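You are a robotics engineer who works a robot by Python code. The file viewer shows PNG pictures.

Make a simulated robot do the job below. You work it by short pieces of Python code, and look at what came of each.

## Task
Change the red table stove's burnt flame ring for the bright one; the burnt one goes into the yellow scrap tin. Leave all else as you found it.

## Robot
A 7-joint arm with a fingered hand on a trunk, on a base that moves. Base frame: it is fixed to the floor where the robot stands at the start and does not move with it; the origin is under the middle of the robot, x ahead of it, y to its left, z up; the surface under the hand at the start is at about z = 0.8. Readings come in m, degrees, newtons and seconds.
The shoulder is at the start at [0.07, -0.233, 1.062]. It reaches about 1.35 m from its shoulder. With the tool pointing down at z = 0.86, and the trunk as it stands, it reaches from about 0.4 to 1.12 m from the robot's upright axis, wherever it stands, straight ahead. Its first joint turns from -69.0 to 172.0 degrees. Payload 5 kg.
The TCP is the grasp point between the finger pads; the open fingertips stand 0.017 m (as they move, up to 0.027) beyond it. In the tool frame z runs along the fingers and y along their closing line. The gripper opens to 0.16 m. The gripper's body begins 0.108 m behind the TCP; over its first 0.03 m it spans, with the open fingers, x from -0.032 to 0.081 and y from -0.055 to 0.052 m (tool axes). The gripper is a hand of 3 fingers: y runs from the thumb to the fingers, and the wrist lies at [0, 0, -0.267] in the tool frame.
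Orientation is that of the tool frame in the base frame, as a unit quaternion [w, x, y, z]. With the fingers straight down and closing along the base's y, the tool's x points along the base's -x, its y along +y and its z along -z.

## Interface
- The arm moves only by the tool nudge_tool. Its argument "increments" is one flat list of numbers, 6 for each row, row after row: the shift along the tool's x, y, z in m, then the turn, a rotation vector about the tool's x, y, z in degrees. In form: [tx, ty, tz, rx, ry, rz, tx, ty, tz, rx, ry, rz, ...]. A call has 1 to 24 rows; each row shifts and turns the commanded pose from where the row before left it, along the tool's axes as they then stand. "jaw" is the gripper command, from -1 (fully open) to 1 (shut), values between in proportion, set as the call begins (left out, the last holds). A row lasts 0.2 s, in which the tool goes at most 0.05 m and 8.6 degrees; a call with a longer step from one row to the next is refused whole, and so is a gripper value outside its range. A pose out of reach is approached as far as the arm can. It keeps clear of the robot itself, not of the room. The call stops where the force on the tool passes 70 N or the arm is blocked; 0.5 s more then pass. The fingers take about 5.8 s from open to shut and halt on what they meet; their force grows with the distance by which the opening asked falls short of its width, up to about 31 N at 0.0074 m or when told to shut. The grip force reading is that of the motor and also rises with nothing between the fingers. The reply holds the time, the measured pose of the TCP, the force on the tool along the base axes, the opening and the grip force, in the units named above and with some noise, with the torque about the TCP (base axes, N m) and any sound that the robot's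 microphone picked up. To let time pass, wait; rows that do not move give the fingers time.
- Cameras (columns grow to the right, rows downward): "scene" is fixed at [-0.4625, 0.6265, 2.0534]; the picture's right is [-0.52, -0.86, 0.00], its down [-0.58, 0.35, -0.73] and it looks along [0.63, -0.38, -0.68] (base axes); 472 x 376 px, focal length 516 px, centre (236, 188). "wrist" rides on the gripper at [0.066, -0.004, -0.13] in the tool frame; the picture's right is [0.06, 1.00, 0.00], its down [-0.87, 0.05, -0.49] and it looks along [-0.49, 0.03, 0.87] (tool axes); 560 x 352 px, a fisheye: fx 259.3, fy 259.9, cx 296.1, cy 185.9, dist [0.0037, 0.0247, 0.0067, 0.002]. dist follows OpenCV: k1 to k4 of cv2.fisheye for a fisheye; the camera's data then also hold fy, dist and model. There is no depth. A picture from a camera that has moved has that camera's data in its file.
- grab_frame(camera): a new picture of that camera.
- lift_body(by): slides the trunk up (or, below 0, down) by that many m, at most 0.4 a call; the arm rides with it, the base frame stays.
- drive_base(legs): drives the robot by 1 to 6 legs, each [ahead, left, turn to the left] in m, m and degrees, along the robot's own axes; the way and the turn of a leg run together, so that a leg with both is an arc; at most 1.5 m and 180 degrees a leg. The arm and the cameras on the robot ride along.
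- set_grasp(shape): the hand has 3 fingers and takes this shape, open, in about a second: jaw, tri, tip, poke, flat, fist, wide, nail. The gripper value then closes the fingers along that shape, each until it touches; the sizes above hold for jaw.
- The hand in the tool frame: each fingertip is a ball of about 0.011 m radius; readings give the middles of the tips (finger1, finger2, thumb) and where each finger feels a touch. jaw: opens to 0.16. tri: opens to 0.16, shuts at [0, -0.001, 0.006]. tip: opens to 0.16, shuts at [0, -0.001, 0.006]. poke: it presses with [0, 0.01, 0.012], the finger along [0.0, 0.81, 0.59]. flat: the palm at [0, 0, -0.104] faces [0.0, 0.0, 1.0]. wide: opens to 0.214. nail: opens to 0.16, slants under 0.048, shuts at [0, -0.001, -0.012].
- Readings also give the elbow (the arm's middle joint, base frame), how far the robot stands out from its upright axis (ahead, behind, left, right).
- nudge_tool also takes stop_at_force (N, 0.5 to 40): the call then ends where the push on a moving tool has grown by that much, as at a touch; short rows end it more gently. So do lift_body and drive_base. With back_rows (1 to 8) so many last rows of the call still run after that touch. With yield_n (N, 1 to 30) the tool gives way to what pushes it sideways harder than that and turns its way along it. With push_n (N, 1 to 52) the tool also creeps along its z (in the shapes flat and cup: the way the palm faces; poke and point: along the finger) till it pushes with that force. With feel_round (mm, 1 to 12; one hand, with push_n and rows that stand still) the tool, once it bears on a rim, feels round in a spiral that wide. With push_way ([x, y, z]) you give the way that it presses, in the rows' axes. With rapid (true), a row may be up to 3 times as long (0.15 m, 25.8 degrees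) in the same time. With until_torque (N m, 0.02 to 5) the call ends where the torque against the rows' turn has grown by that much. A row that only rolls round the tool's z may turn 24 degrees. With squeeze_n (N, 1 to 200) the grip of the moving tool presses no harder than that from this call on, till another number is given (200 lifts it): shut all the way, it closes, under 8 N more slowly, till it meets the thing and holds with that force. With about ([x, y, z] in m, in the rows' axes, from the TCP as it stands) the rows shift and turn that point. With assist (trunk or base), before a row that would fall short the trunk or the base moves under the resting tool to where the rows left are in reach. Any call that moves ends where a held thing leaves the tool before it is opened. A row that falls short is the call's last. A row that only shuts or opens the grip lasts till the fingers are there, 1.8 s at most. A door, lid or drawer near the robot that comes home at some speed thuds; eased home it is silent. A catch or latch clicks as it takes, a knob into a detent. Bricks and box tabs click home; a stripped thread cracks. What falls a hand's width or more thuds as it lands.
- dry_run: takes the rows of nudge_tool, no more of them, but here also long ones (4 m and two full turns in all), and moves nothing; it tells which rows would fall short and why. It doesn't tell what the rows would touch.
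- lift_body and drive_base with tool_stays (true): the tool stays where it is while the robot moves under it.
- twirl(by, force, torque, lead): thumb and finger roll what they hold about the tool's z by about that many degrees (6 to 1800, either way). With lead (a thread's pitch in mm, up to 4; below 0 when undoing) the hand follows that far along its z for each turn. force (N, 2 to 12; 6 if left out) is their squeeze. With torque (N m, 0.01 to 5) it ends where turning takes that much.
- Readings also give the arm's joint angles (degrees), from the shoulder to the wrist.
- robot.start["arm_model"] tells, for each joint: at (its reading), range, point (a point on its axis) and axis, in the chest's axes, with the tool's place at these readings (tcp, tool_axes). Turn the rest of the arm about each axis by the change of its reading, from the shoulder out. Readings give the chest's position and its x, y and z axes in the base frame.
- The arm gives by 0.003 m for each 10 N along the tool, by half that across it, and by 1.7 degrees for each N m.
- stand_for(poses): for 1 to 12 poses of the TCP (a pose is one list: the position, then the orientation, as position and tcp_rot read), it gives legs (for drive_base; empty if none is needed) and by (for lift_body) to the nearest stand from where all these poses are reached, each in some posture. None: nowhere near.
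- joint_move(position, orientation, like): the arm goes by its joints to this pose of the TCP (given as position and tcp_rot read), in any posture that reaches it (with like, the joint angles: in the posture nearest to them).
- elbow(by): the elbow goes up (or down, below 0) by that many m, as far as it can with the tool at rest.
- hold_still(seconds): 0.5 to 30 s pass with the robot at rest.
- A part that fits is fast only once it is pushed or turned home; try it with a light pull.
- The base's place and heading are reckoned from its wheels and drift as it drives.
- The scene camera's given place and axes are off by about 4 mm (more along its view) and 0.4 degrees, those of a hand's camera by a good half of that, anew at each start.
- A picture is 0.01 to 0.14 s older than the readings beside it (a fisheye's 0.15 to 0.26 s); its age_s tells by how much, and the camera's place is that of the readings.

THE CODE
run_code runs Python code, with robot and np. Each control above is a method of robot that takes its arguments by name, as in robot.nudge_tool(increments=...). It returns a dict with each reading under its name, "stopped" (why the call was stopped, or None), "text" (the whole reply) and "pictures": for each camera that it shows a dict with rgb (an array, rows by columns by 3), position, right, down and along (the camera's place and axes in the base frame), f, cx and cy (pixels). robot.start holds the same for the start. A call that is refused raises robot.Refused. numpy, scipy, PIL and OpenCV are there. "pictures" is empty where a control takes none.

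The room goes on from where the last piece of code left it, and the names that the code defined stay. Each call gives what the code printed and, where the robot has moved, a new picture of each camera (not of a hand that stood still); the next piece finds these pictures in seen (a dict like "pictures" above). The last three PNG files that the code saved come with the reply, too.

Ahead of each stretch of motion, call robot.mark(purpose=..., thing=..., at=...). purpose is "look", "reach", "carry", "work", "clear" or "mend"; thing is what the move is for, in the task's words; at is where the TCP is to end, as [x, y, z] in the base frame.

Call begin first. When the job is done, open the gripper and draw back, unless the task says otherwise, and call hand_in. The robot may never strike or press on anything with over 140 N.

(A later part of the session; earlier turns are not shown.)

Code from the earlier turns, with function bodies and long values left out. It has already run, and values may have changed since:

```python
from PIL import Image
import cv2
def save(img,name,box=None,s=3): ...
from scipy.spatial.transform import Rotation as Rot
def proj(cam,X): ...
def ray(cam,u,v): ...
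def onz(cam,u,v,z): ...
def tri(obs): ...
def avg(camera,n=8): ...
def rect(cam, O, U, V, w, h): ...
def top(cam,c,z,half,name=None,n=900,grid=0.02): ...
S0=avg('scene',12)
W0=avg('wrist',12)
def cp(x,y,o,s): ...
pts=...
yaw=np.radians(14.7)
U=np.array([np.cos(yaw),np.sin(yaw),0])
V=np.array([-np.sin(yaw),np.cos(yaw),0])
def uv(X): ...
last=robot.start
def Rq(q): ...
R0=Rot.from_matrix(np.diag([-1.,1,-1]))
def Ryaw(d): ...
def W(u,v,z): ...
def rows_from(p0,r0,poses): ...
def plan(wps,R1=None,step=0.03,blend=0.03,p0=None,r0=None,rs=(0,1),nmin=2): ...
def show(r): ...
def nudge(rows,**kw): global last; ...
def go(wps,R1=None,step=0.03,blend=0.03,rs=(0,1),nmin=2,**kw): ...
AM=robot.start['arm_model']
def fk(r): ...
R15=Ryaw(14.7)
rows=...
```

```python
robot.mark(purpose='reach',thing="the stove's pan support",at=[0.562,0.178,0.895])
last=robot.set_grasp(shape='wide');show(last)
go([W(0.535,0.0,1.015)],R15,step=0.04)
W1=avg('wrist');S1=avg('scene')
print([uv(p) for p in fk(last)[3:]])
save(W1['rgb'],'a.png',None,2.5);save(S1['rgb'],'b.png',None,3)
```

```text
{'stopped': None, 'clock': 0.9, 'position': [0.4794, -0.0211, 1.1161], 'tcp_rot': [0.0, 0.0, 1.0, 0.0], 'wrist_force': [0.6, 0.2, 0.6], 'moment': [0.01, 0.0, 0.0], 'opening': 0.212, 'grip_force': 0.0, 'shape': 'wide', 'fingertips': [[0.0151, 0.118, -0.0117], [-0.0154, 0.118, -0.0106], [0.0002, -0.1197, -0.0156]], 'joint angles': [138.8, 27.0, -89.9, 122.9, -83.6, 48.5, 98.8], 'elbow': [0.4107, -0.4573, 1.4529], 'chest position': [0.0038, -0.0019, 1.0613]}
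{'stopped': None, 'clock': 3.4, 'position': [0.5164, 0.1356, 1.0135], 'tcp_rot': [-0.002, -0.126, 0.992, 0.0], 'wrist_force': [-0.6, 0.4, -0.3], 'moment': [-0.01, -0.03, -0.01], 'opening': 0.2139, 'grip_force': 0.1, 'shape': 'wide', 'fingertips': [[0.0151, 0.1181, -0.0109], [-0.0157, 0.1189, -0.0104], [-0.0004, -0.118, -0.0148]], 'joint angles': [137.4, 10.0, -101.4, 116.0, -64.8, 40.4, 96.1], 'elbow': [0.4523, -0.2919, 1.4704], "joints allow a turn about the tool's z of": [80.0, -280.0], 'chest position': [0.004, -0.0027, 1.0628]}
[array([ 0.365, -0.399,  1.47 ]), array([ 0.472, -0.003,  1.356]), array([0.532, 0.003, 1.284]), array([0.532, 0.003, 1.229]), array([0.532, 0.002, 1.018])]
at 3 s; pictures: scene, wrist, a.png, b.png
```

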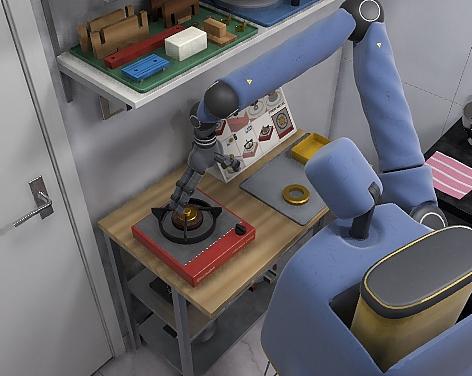

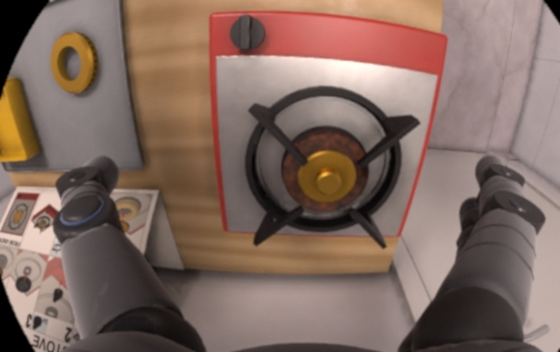

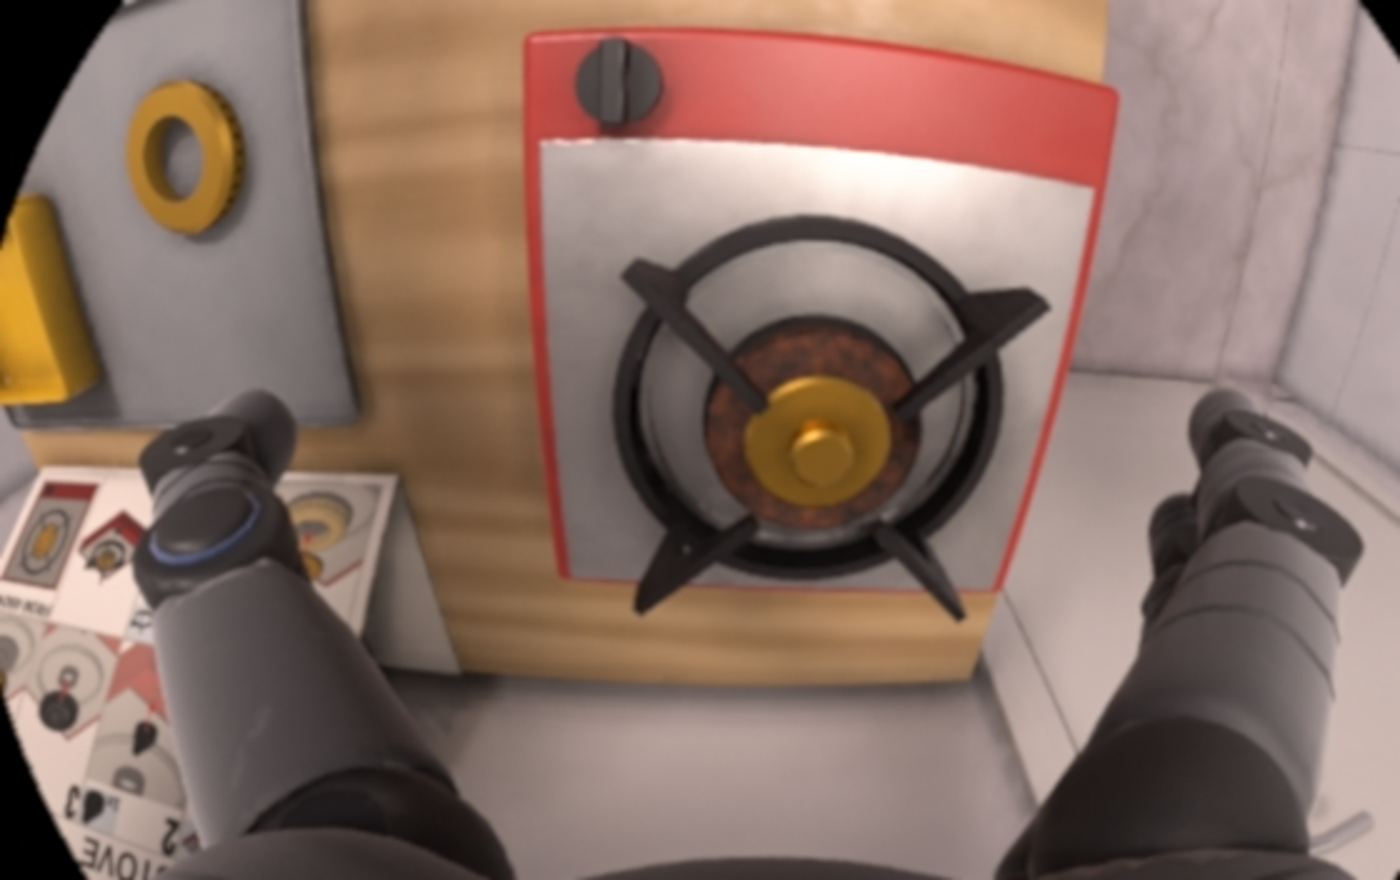

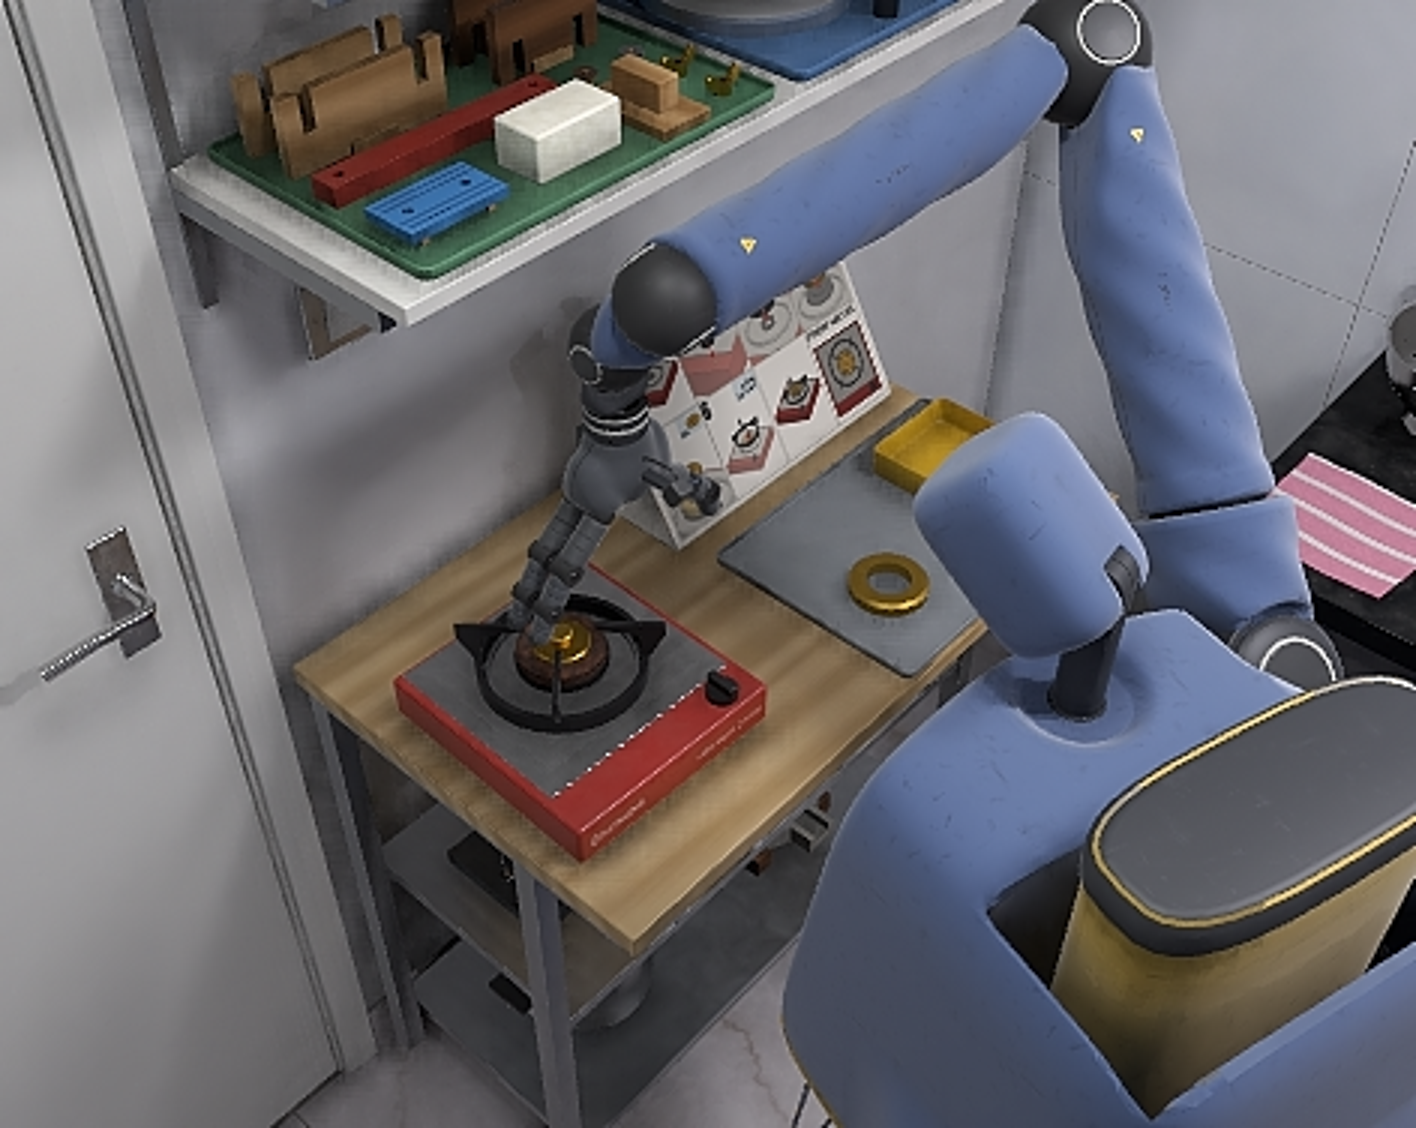

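```python
def gam(img,g=0.6): return (255*(img/255.)**g).astype(np.uint8)
save(gam(W1['rgb']),'a.png',(205,40,450,260),5)
save(W1['rgb'],'b.png',(0,0,200,280),4)
save(W0['rgb'],'c.png',(50,35,310,280),4.5)
```

```text
at 3 s; pictures: a.png, b.png, c.png
```

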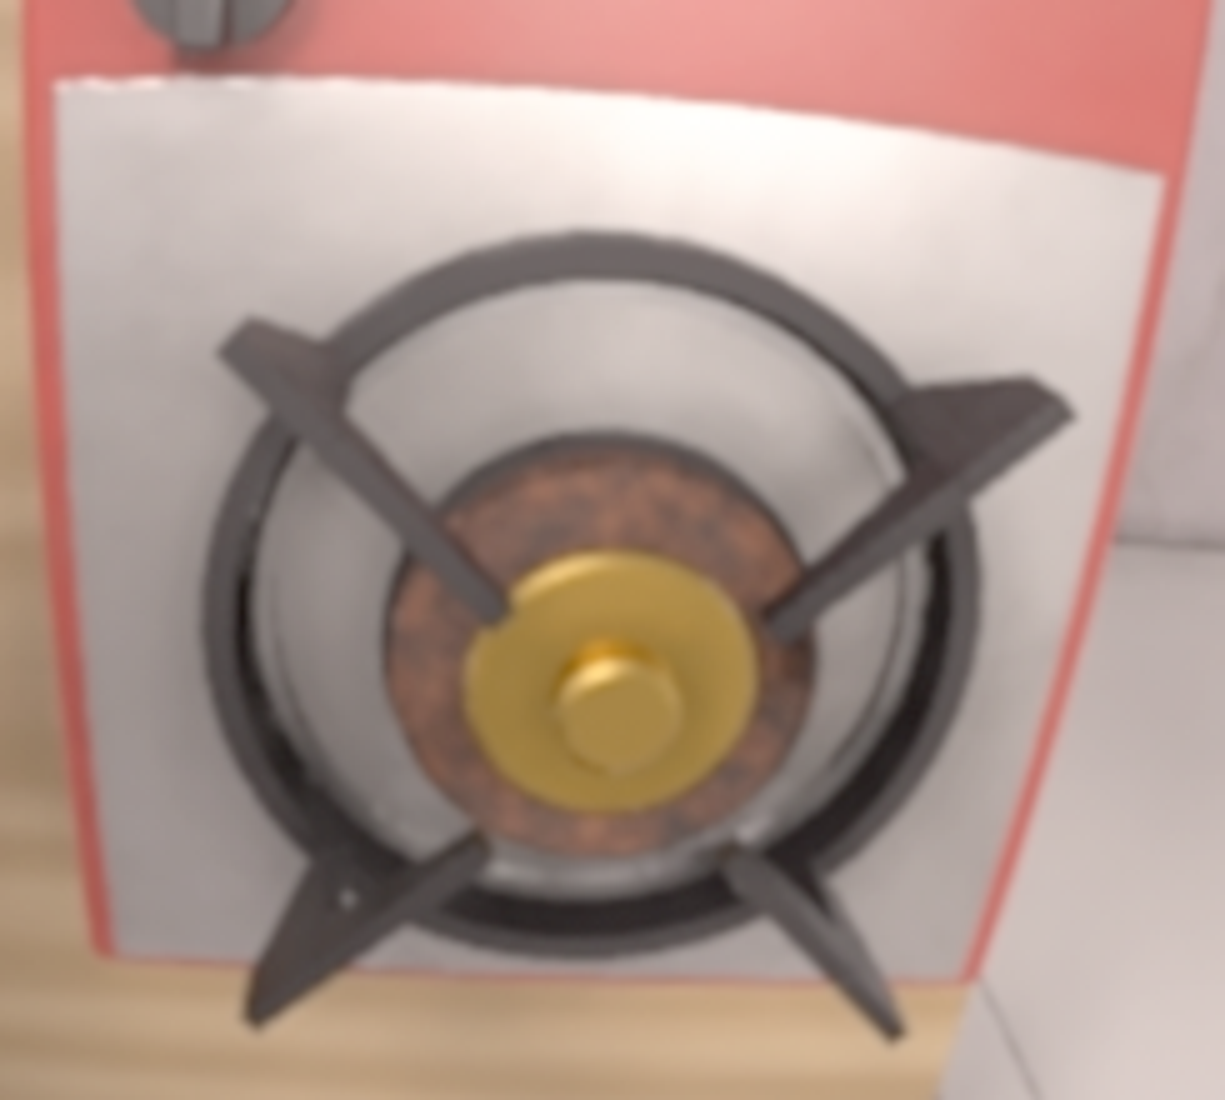

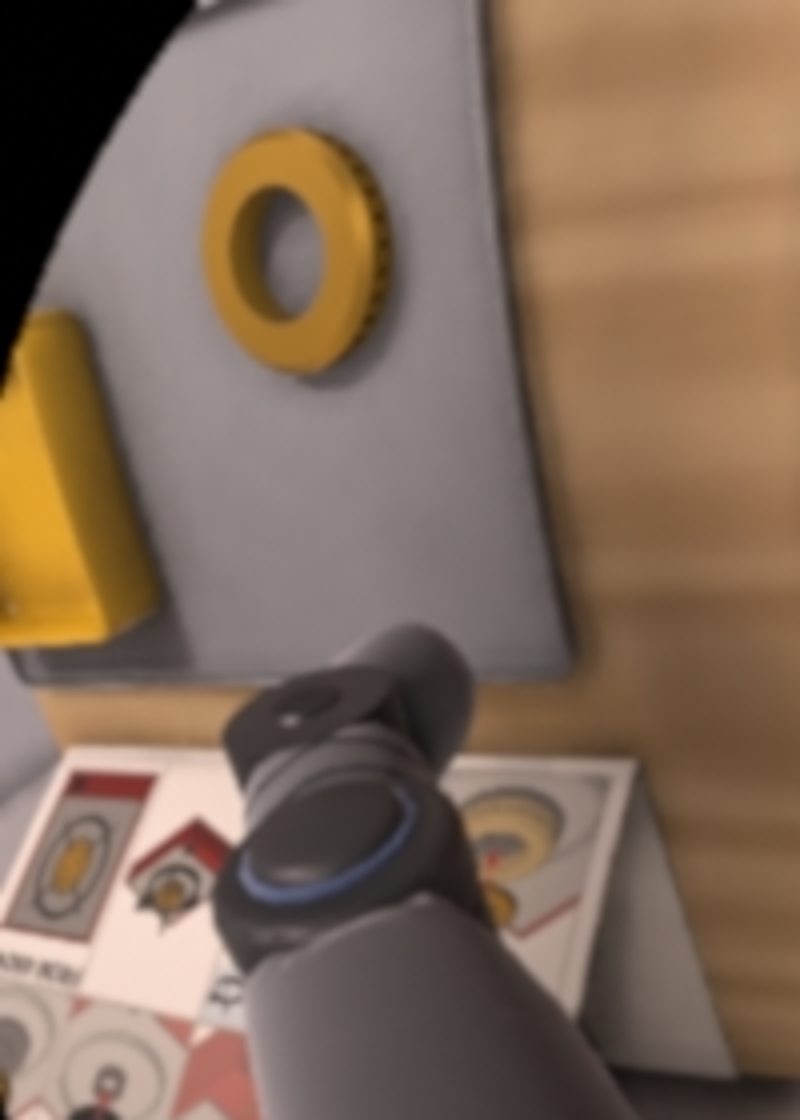

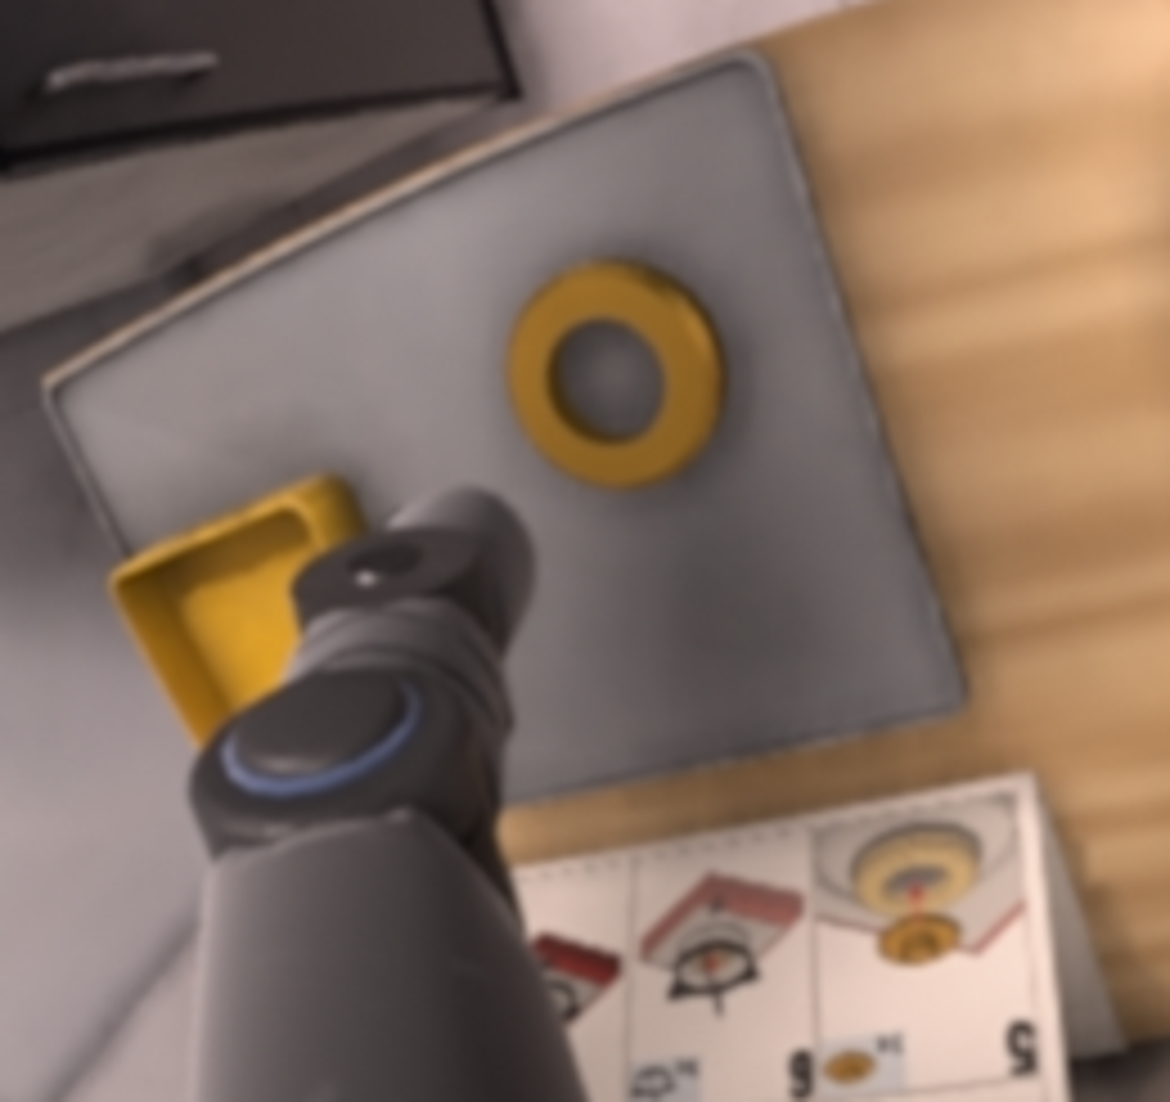

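```python
save(gam(S1['rgb'],0.8),'a.png',(205,80,345,235),7)
save(gam(S0['rgb'],0.5),'b.png',(145,178,230,250),14)
```

```text
at 3 s; pictures: a.png, b.png
```

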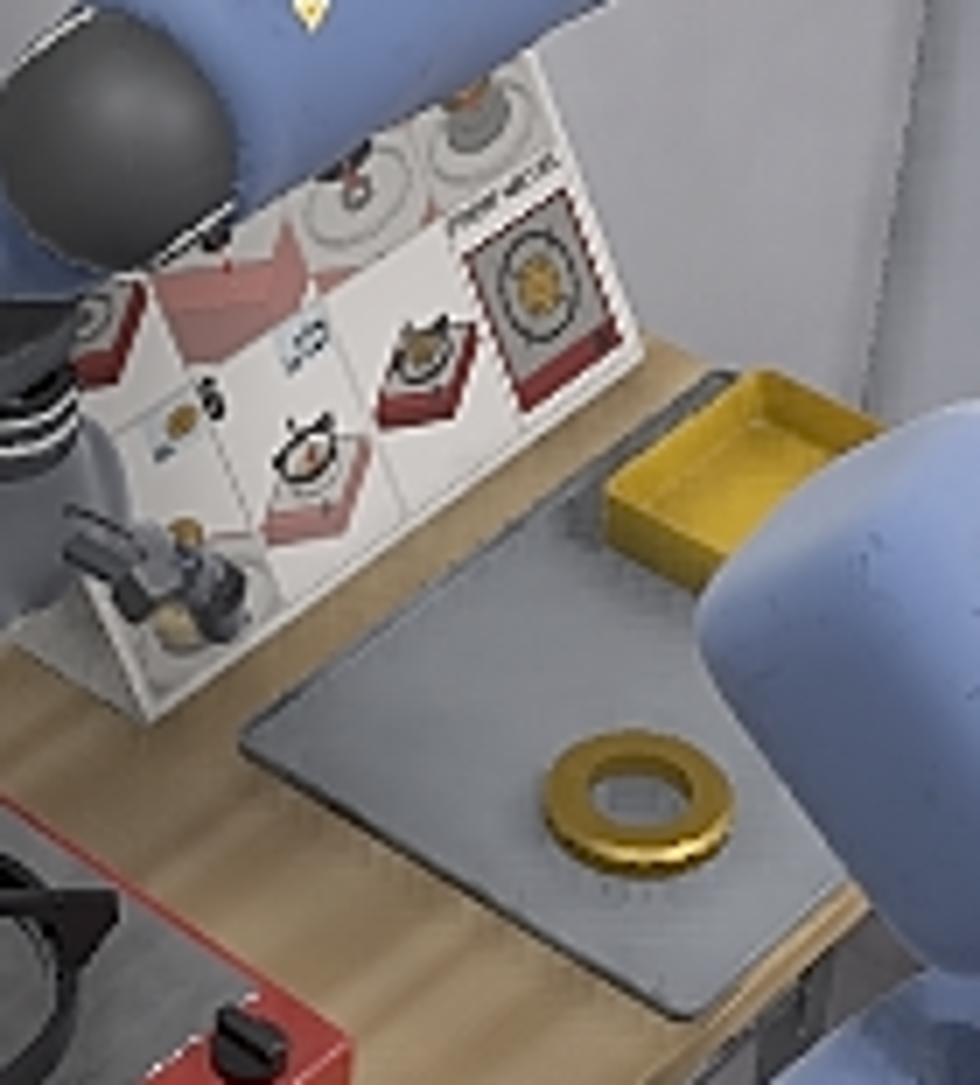

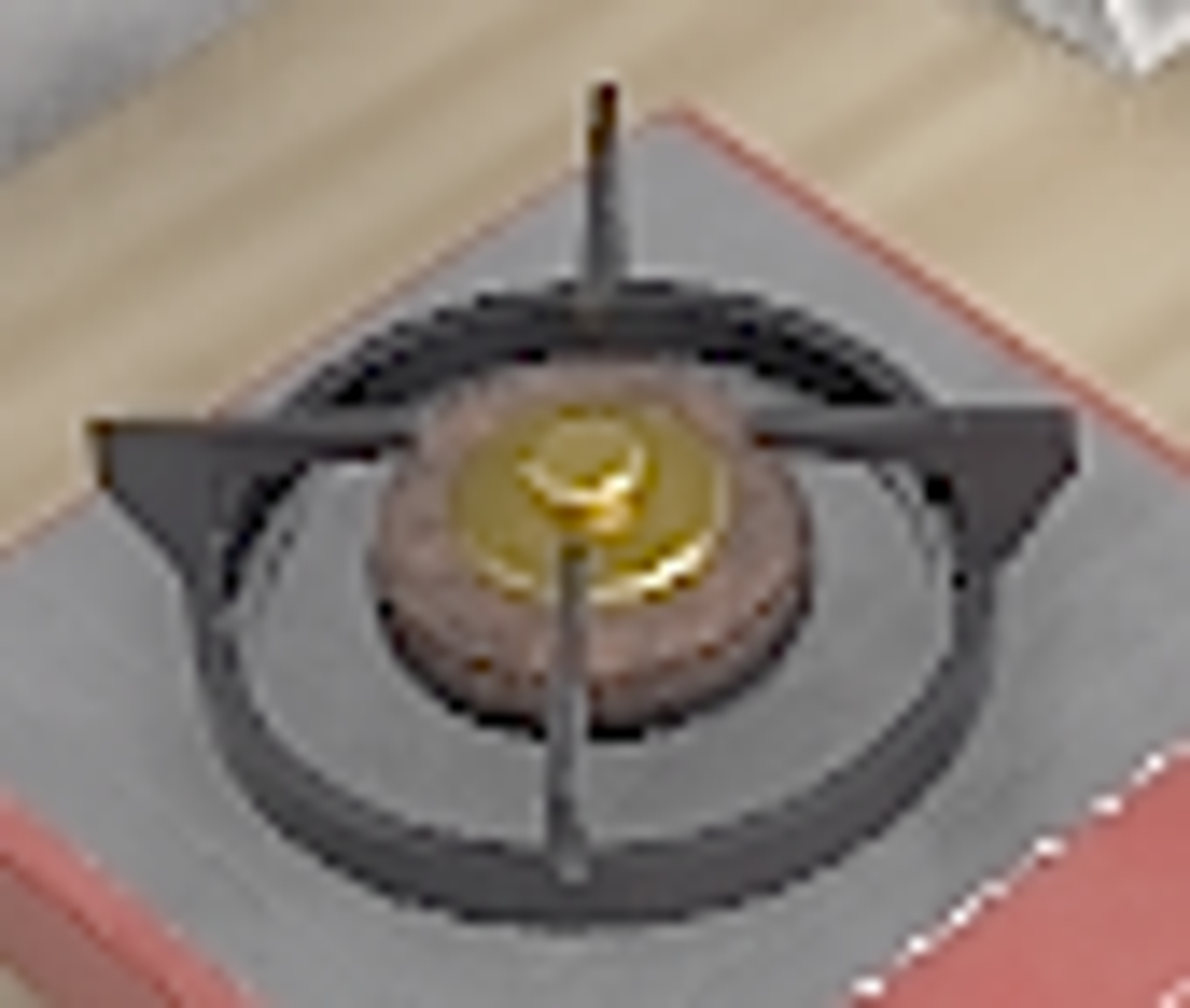

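```python
from scipy.optimize import least_squares
def corr(cam,x):
    c=dict(cam);M=np.stack([cam['right'],cam['down'],cam['along']],1)
    u_,s_,v_=np.linalg.svd(M);M=u_@v_
    c['position']=cam['position']+M@x[:3];M2=M@Rot.from_rotvec(x[3:6]).as_matrix()
    c['right'],c['down'],c['along']=M2.T;return c
a0=lambda x,y:('S',)+cp(x,y,(120,170),8); a1=lambda x,y:('S',)+cp(x,y,(205,80),7); a2=lambda x,y:('S',)+cp(x,y,(145,178),14); a3=lambda x,y:('S',)+cp(x,y,(90,60),4)
b0=lambda x,y:('W0',)+cp(x,y,(310,40),6); b1=lambda x,y:('W0',)+cp(x,y,(50,35),4.5); b2=lambda x,y:('W0',)+cp(x,y,(0,0),2.5)
c0=lambda x,y:('W1',)+cp(x,y,(205,40),5); c1=lambda x,y:('W1',)+cp(x,y,(0,0),4); c2=lambda x,y:('W1',)+cp(x,y,(0,0),2.5)
OBS={'capknob':[a2(585,458),b0(697,795),c0(620,716)],
'greyNR':[a0(978,415),b0(140,355),c0(55,84)],'greyNL':[a0(512,770),b0(995,260),c0(1166,177)],'greyFR':[a0(578,133),b0(240,1098),c0(117,955)],'greyFL':[a0(115,440),c0(962,978)],
'prongNR':[a2(1075,415),b0(408,553),c0(228,345)],'prongFR':[a2(605,88),b0(447,1103),c0(253,1024)],'prongNL':[b0(988,497),c0(1070,407)],'prongFL':[a2(90,428),c0(899,1037)],
'prongNRin':[b0(628,735),c0(503,620)],'prongNLin':[a2(575,545),c0(772,633)],
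'ring':[a1(640,789),b1(605,380),c1(278,255)],'matFL':[a1(236,745),b1(968,706),c1(573,678)],'card':[a1(150,722),b1(1032,772),c1(636,760)],'cardback':[a3(397,402),b1(1128,1047),c1(738,1077)],
'tinFL':[a1(606,484),c1(108,640)],'tinNL':[b1(303,497),c1(20,345)],'tableFL':[a3(33,653),c2(973,680)],'tableNL':[a3(485,1015),b2(1160,7)],'cardR':[a1(645,358),c1(70,747)]}
CAMS={'S':S0,'W0':W0,'W1':W1}
SAME=[['greyNR','greyNL','greyFR','greyFL'],['prongNR','prongFR','prongNL','prongFL'],['tableFL','tableNL','cardback']]
def ba(OBS,CAMS,SAME,extra=None):
    names=list(OBS);wn=[k for k in CAMS if k!='S']
    X0=np.array([tri([(CAMS[c],u,v) for c,u,v in OBS[n]])[0] for n in names])
    def unpack(x):
        cs={'S':corr(CAMS['S'],x[:6])}
        for i,k in enumerate(wn): cs[k]=corr(CAMS[k],x[6:12]+x[12+6*i:18+6*i])
        return cs,dict(zip(names,x[12+6*len(wn):].reshape(-1,3)))
    def res(x):
        cs,X=unpack(x);r=[]
        for n in names:
            for c,u,v in OBS[n]: r+=list((proj(cs[c],X[n])[0]-[u,v])/0.5)
        r+=list(x[:6]/np.r_[.004,.004,.008,[.007]*3]);r+=list(x[6:12]/np.r_[[.0025]*3,[.005]*3])
        for i in range(len(wn)): r+=list(x[12+6*i:18+6*i]/np.r_[[.0005]*3,[.0015]*3])
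        for g in SAME:
            z=np.array([X[n][2] for n in g]);r+=list((z-z.mean())/0.0007)
        if extra: r+=extra(cs,X)
        return np.array(r)
    s=least_squares(res,np.r_[np.zeros(12+6*len(wn)),X0.ravel()],loss='soft_l1',x_scale=0.01)
    cs,X=unpack(s.x)
    print('scene',s.x[:3].round(4),np.degrees(s.x[3:6]).round(2),'wrist',s.x[6:9].round(4),np.degrees(s.x[9:12]).round(2))
    for n in names: print(n,np.array([X[n]@U,X[n]@V,X[n][2]]).round(4),[(proj(cs[c],X[n])[0]-[u,v]).round(1).tolist() for c,u,v in OBS[n]])
    return s.x[:6],s.x[6:12],cs,X
xs,xw,CS,XP=ba(OBS,CAMS,SAME)
```

```text
scene [-0.0003  0.0011  0.004 ] [-0.5   0.04 -0.08] wrist [ 0.0001  0.0009 -0.0002] [ 0.15 -0.02  0.05]
capknob [0.5897 0.0355 0.9185] [[0.1, 0.2], [0.1, -0.7], [-0.1, 0.4]]
greyNR [ 0.4717 -0.0889  0.8655] [[0.5, -0.7], [-0.0, 0.2], [0.2, -0.1]]
greyNL [0.4704 0.1588 0.8657] [[-0.3, 0.0], [-0.1, -0.2], [-0.1, 0.1]]
greyFR [ 0.7017 -0.0873  0.8655] [[0.7, -0.2], [-0.0, -0.1], [0.2, 0.1]]
greyFL [0.6996 0.1593 0.8656] [[0.2, 0.5], [-0.0, 0.2]]
prongNR [ 0.5154 -0.0405  0.9293] [[-0.2, 0.2], [1.8, 2.9], [-0.4, -0.5]]
prongFR [ 0.6653 -0.0386  0.9299] [[-0.0, 0.4], [-0.3, 0.3], [0.2, -0.1]]
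prongNL [0.5149 0.111  0.9298] [[-0.2, -0.9], [0.0, 0.3]]
prongFL [0.6647 0.111  0.9296] [[0.1, 0.2], [0.0, 0.1]]
prongNRin [0.5642 0.0099 0.9304] [[-0.0, 0.1], [0.0, -0.1]]
prongNLin [0.5643 0.0606 0.9293] [[0.0, 0.0], [0.0, 0.0]]
ring [ 0.4575 -0.343   0.824 ] [[0.2, 0.1], [0.2, -0.1], [-0.1, 0.1]]
matFL [ 0.6359 -0.2397  0.8113] [[-0.3, -0.9], [-0.1, 0.2], [0.2, -0.4]]
card [ 0.6755 -0.22    0.8088] [[0.1, 0.3], [0.0, -0.2], [-0.1, 0.4]]
cardback [ 0.8664 -0.2133  0.8043] [[-0.2, 0.4], [-0.7, -0.0], [0.2, 0.0]]
tinFL [ 0.6065 -0.4923  0.8461] [[0.0, 0.0], [-0.0, 0.0]]
tinNL [ 0.4695 -0.5049  0.8372] [[0.0, 3.2], [0.1, -0.8]]
tableFL [0.8462 0.2067 0.8042] [[-0.3, -0.5], [-0.0, -0.4]]
tableNL [0.331  0.1861 0.8039] [[-0.3, -0.6], [0.0, -0.3]]
cardR [ 0.6889 -0.6293  0.8128] [[-0.1, -0.1], [0.0, -0.1]]
at 3 s; pictures: none, as the robot has not moved
```

```python
def circ(c,r,z,n=120):
    t=np.linspace(0,2*np.pi,n);return np.array([W(c[0]+r*np.cos(a),c[1]+r*np.sin(a),z) for a in t])
COL=[(255,0,0),(0,255,0),(0,128,255),(255,255,0),(255,0,255),(0,255,255),(255,255,255),(255,128,0)]
def overlay(cam,curves,name,box,s,g=0.6):
    im=np.array(Image.fromarray(gam(cam['rgb'],g)).crop(box).resize((int((box[2]-box[0])*s),int((box[3]-box[1])*s)),Image.BICUBIC))
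    for i,cv in enumerate(curves):
        p=(proj(cam,cv)-box[:2]+.5)*s-.5
        for q in p: cv2.circle(im,(int(round(q[0])),int(round(q[1]))),1,COL[i%8],-1)
    Image.fromarray(im).save(name)
B=(0.590,0.0355)
cv=[circ(B,0.085,0.8655),circ(B,0.085,0.880),circ(B,0.079,0.880),circ(B,0.042,0.898),circ(B,0.028,0.905),circ(B,0.011,0.9185),circ(B,0.045,0.878)]
overlay(CS['W1'],cv,'a.png',(235,75,425,255),6);overlay(CS['S'],cv,'b.png',(145,178,230,250),14);overlay(CS['W0'],cv,'c.png',(350,90,490,235),7)
```

```text
at 3 s; pictures: a.png, b.png, c.png
```

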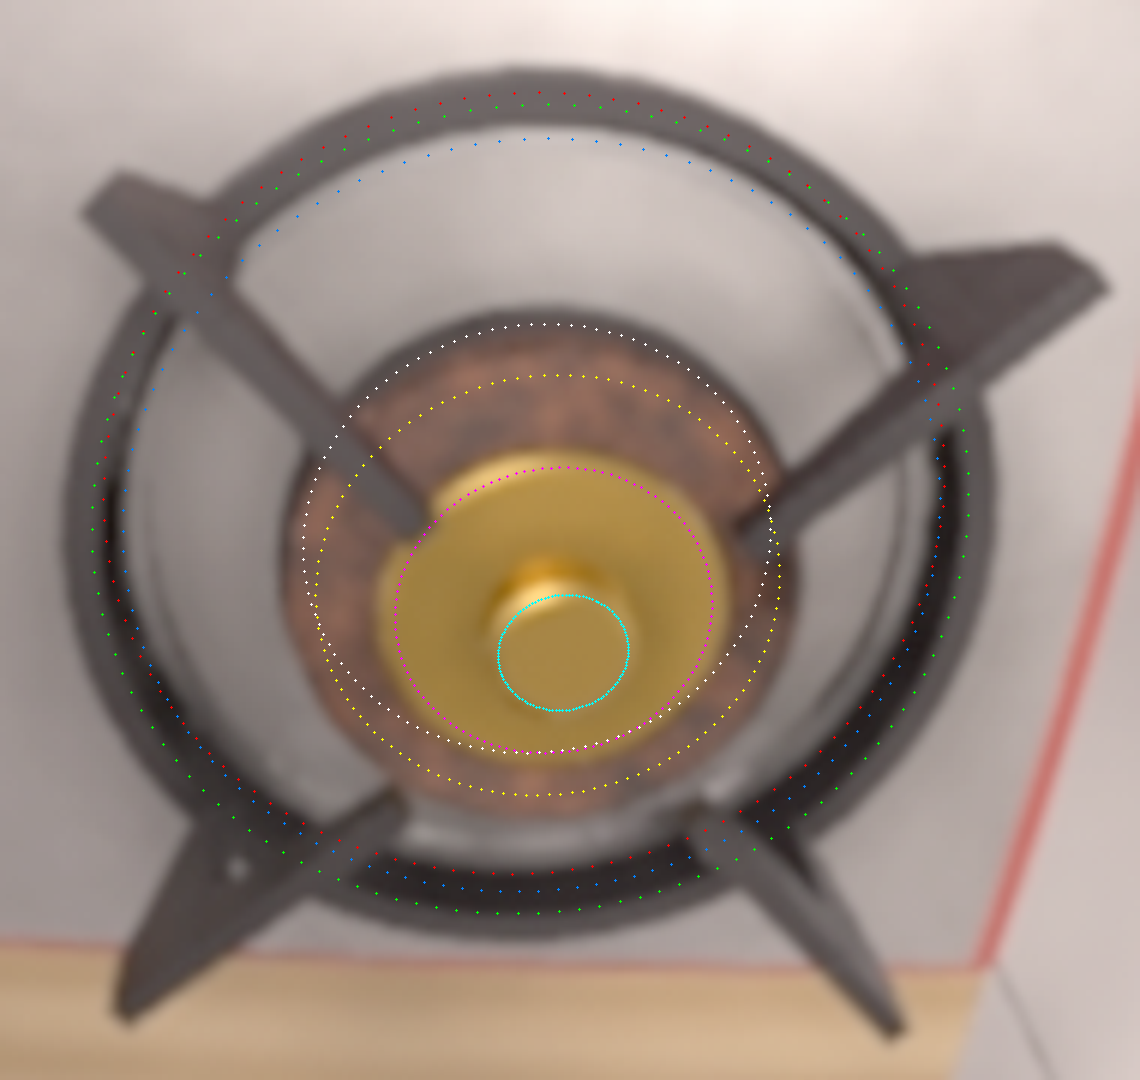

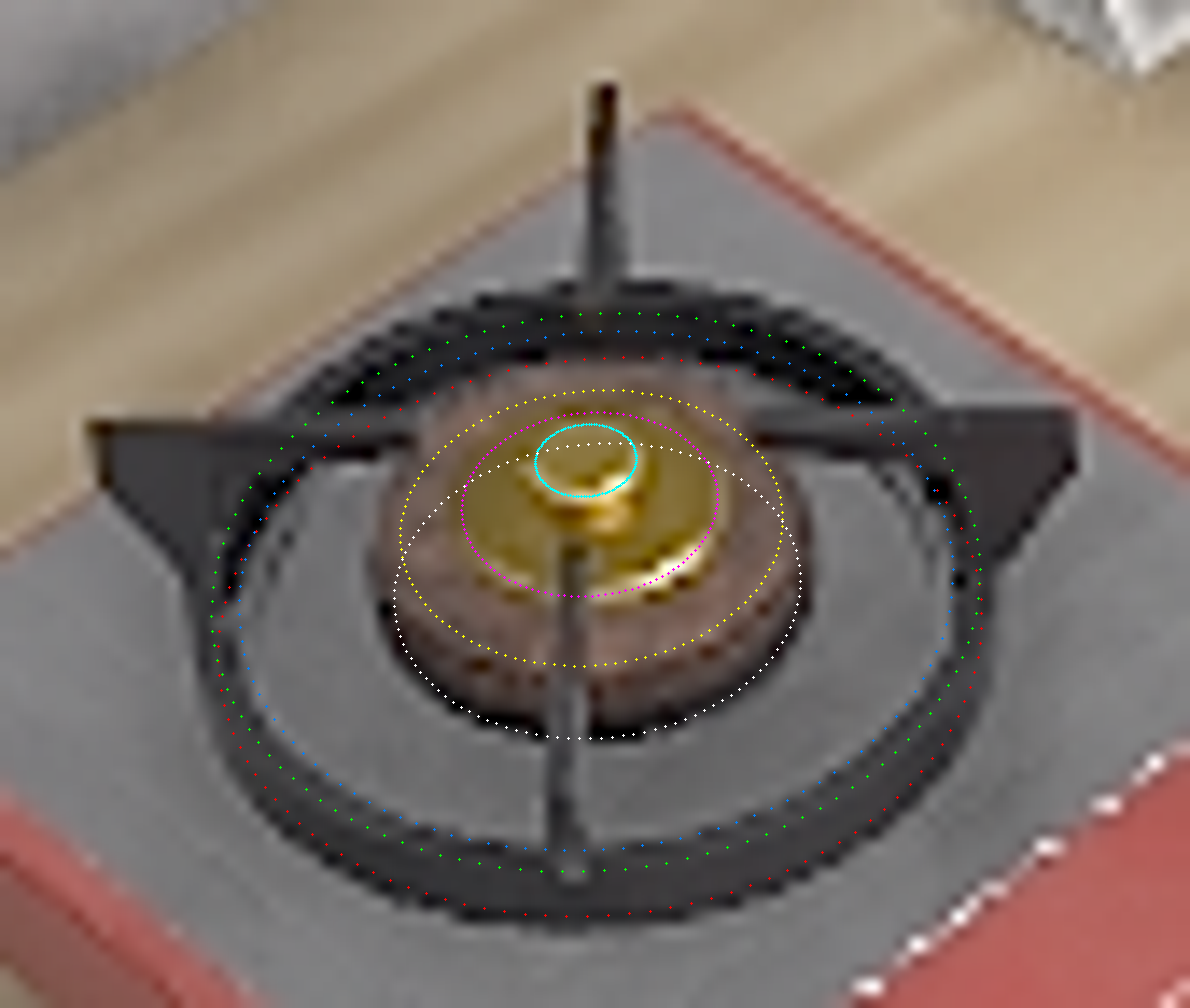

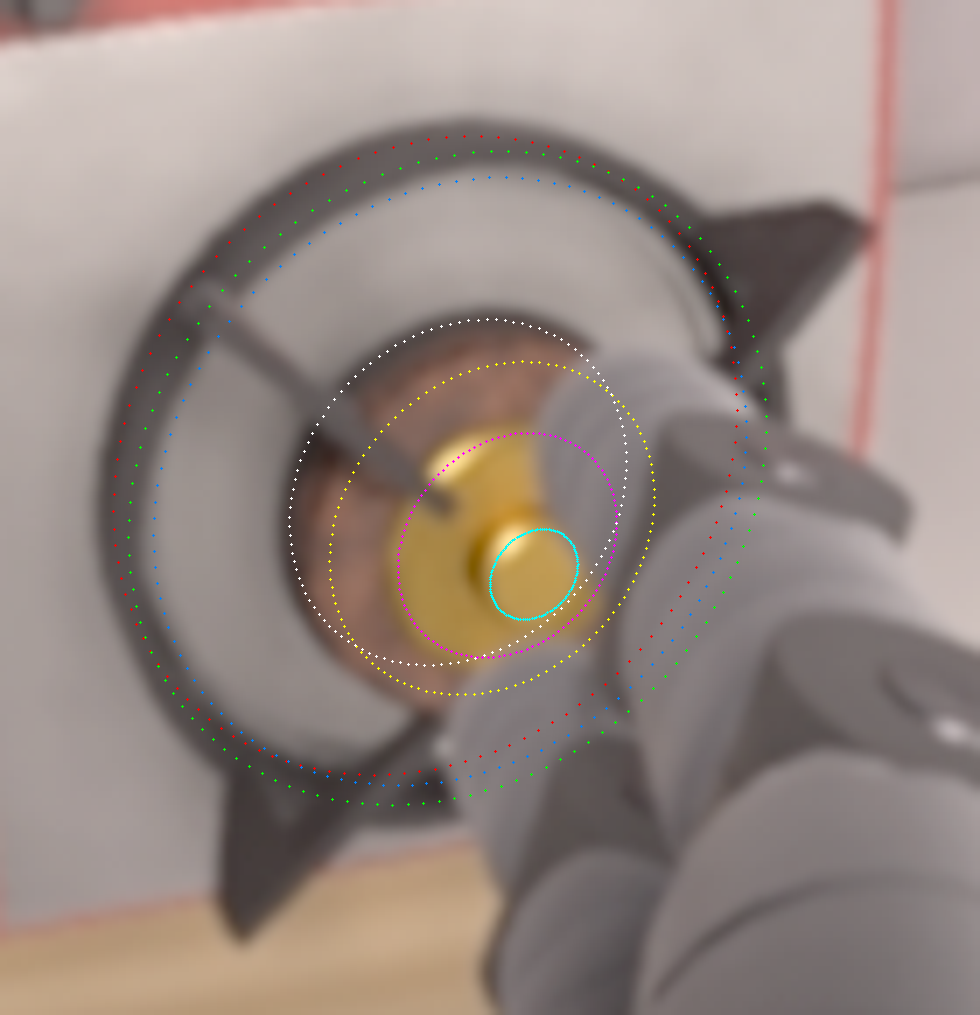

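```python
robot.mark(purpose='reach',thing="the stove's pan support",at=list(W(*B,0.880)))
go([W(*B,0.96),W(*B,0.880)],R15,step=0.025)
W2=avg('wrist');S2=avg('scene')
print(uv(np.array(last['position'])),[uv(p) for p in fk(last)[3:]])
cv=[circ(B,0.0895,0.8655),circ(B,0.0895,0.883),circ(B,0.083,0.883),circ(B,0.047,0.896),circ(B,0.031,0.903),circ(B,0.012,0.9185)]
overlay(corr(W2,xw),cv,'a.png',(100,30,490,352),3.3);save(gam(S2['rgb'],0.7),'b.png',(120,130,270,280),7)
```

```text
{'stopped': None, 'clock': 5.3, 'position': [0.564, 0.1857, 0.885], 'tcp_rot': [0.0, -0.13, 0.992, -0.001], 'wrist_force': [0.4, 0.3, 0.2], 'moment': [0.0, 0.02, 0.03], 'opening': 0.2139, 'grip_force': 0.1, 'shape': 'wide', 'fingertips': [[0.0151, 0.1181, -0.0109], [-0.0157, 0.1189, -0.0104], [-0.0004, -0.118, -0.0148]], 'joint angles': [127.7, 2.7, -107.6, 111.7, -61.1, 29.1, 95.8], 'elbow': [0.5236, -0.2254, 1.3966], "joints allow a turn about the tool's z of": [80.0, -280.0], 'chest position': [0.0041, -0.0007, 1.0611]}
[0.593 0.037 0.885] [array([ 0.45 , -0.346,  1.397]), array([0.544, 0.036, 1.235]), array([0.589, 0.041, 1.153]), array([0.59 , 0.041, 1.098]), array([0.59 , 0.04 , 0.886])]
at 5 s; pictures: scene, wrist, a.png, b.png
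```

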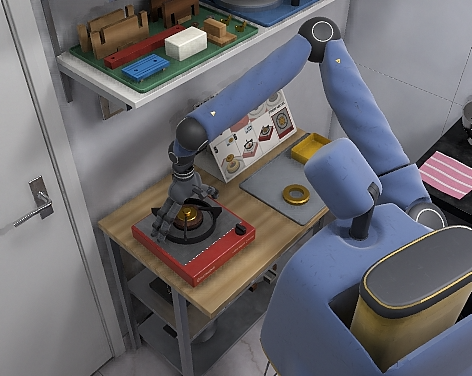

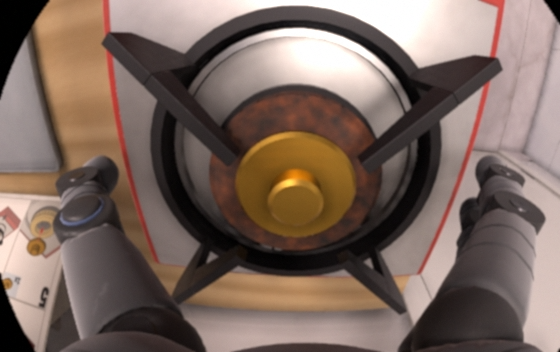

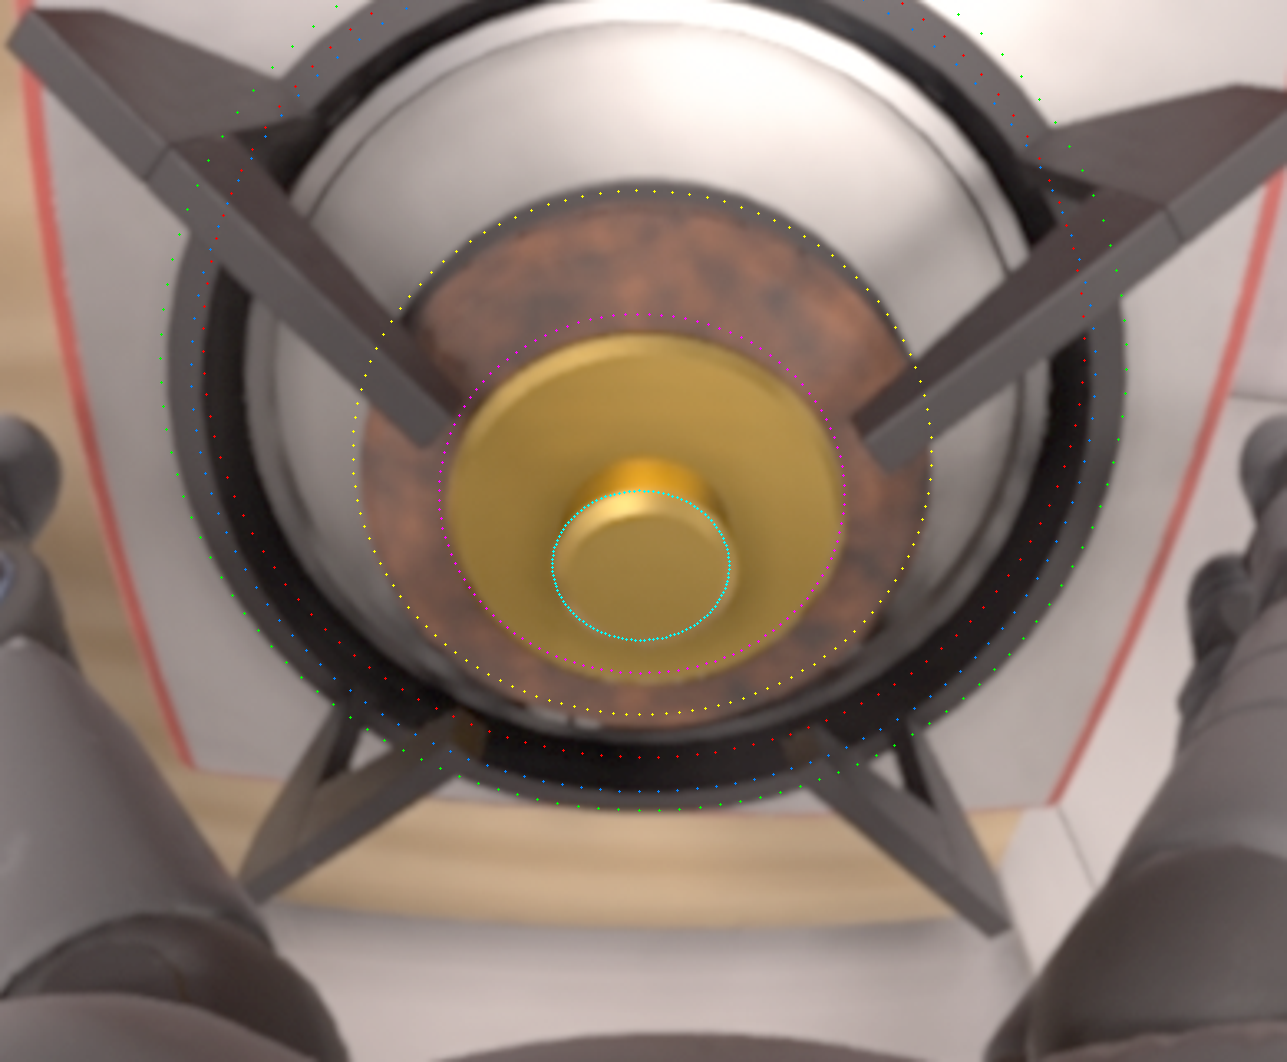

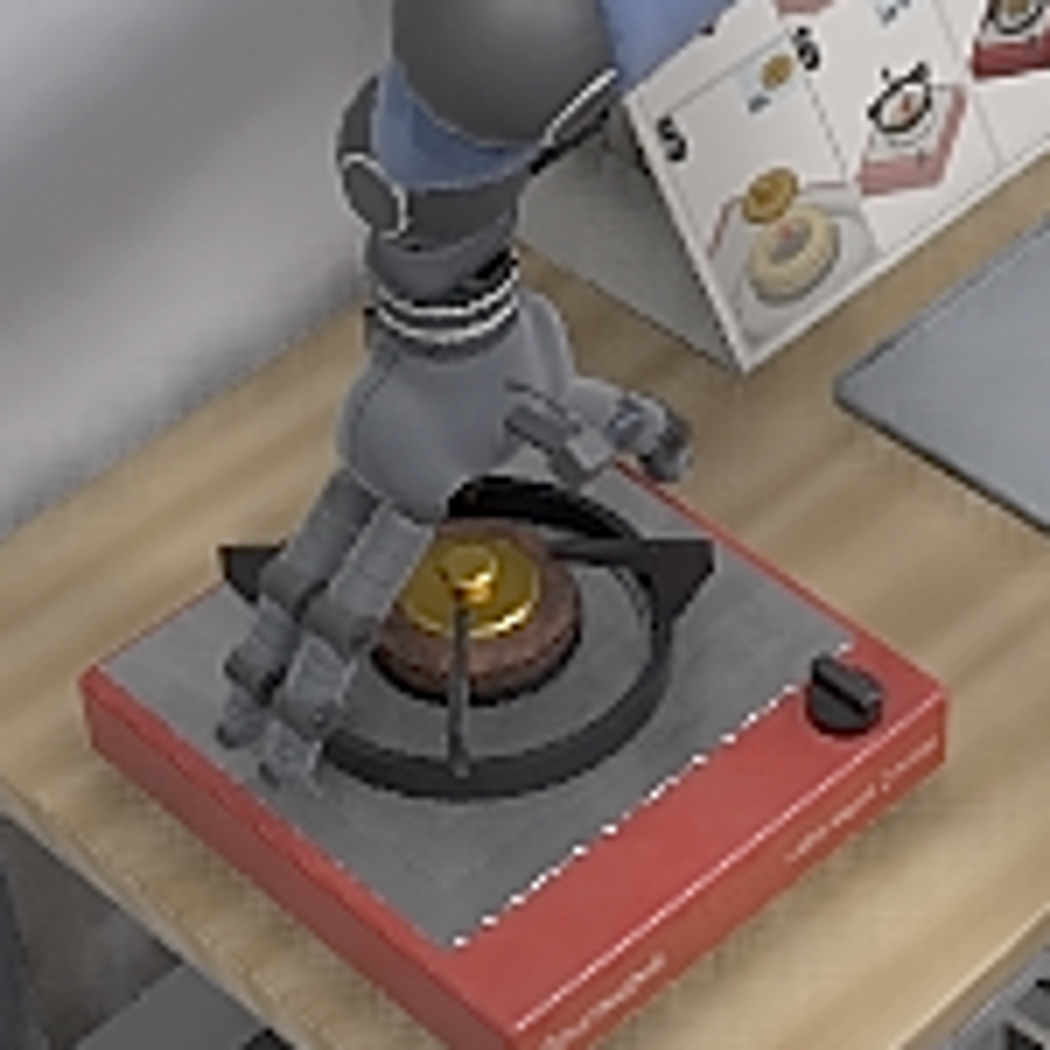

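```python
def camM(c):
    M=np.stack([c['right'],c['down'],c['along']],1);u_,s_,v_=np.linalg.svd(M);return u_@v_
c_=robot.start['pictures']['wrist'];r_=Rq(robot.start['tcp_rot'])
CAMP=r_.inv().apply(c_['position']-robot.start['position']);CAMR=r_.inv().as_matrix()@camM(c_)
print(CAMP)
def tcp_of(c):
    R=Rot.from_matrix(camM(c)@CAMR.T);return c['position']-R.apply(CAMP),R
def uv4(X): X=np.array(X);return np.array([X@U,X@V,X[2]]).round(4)
for c in (W0,W1,W2,seen['wrist']): p,R=tcp_of(c);print(p.round(4),uv4(p),(R*R0.inv()).as_rotvec(degrees=True).round(2))
for i in range(4): print(robot.grab_frame(camera='wrist')['pictures']['wrist']['position'])
save(gam(W2['rgb']),'a.png',(90,0,300,330),4);save(gam(W2['rgb']),'b.png',(300,0,520,330),4);save(gam(S2['rgb'],0.8),'c.png',(185,60,305,190),9)
```

```text
[ 0.0661     -0.00276139 -0.13069474]
[ 0.4807 -0.0218  1.1167] [ 0.4594 -0.1431  1.1167] [-0.11 -0.    0.  ]
[0.5165 0.1333 1.0146] [ 0.5334 -0.0021  1.0146] [-0.18  0.08 14.52]
[0.5644 0.1844 0.8847] [0.5927 0.0351 0.8847] [-0.08 -0.04 14.98]
[0.5644 0.1844 0.8847] [0.5927 0.0351 0.8847] [-0.08 -0.04 14.98]
[0.5011 0.1648 1.0154]
[0.5011 0.1648 1.0154]
[0.5011 0.1648 1.0154]
[0.5011 0.1648 1.0154]
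at 5 s; pictures: a.png, b.png, c.png
```

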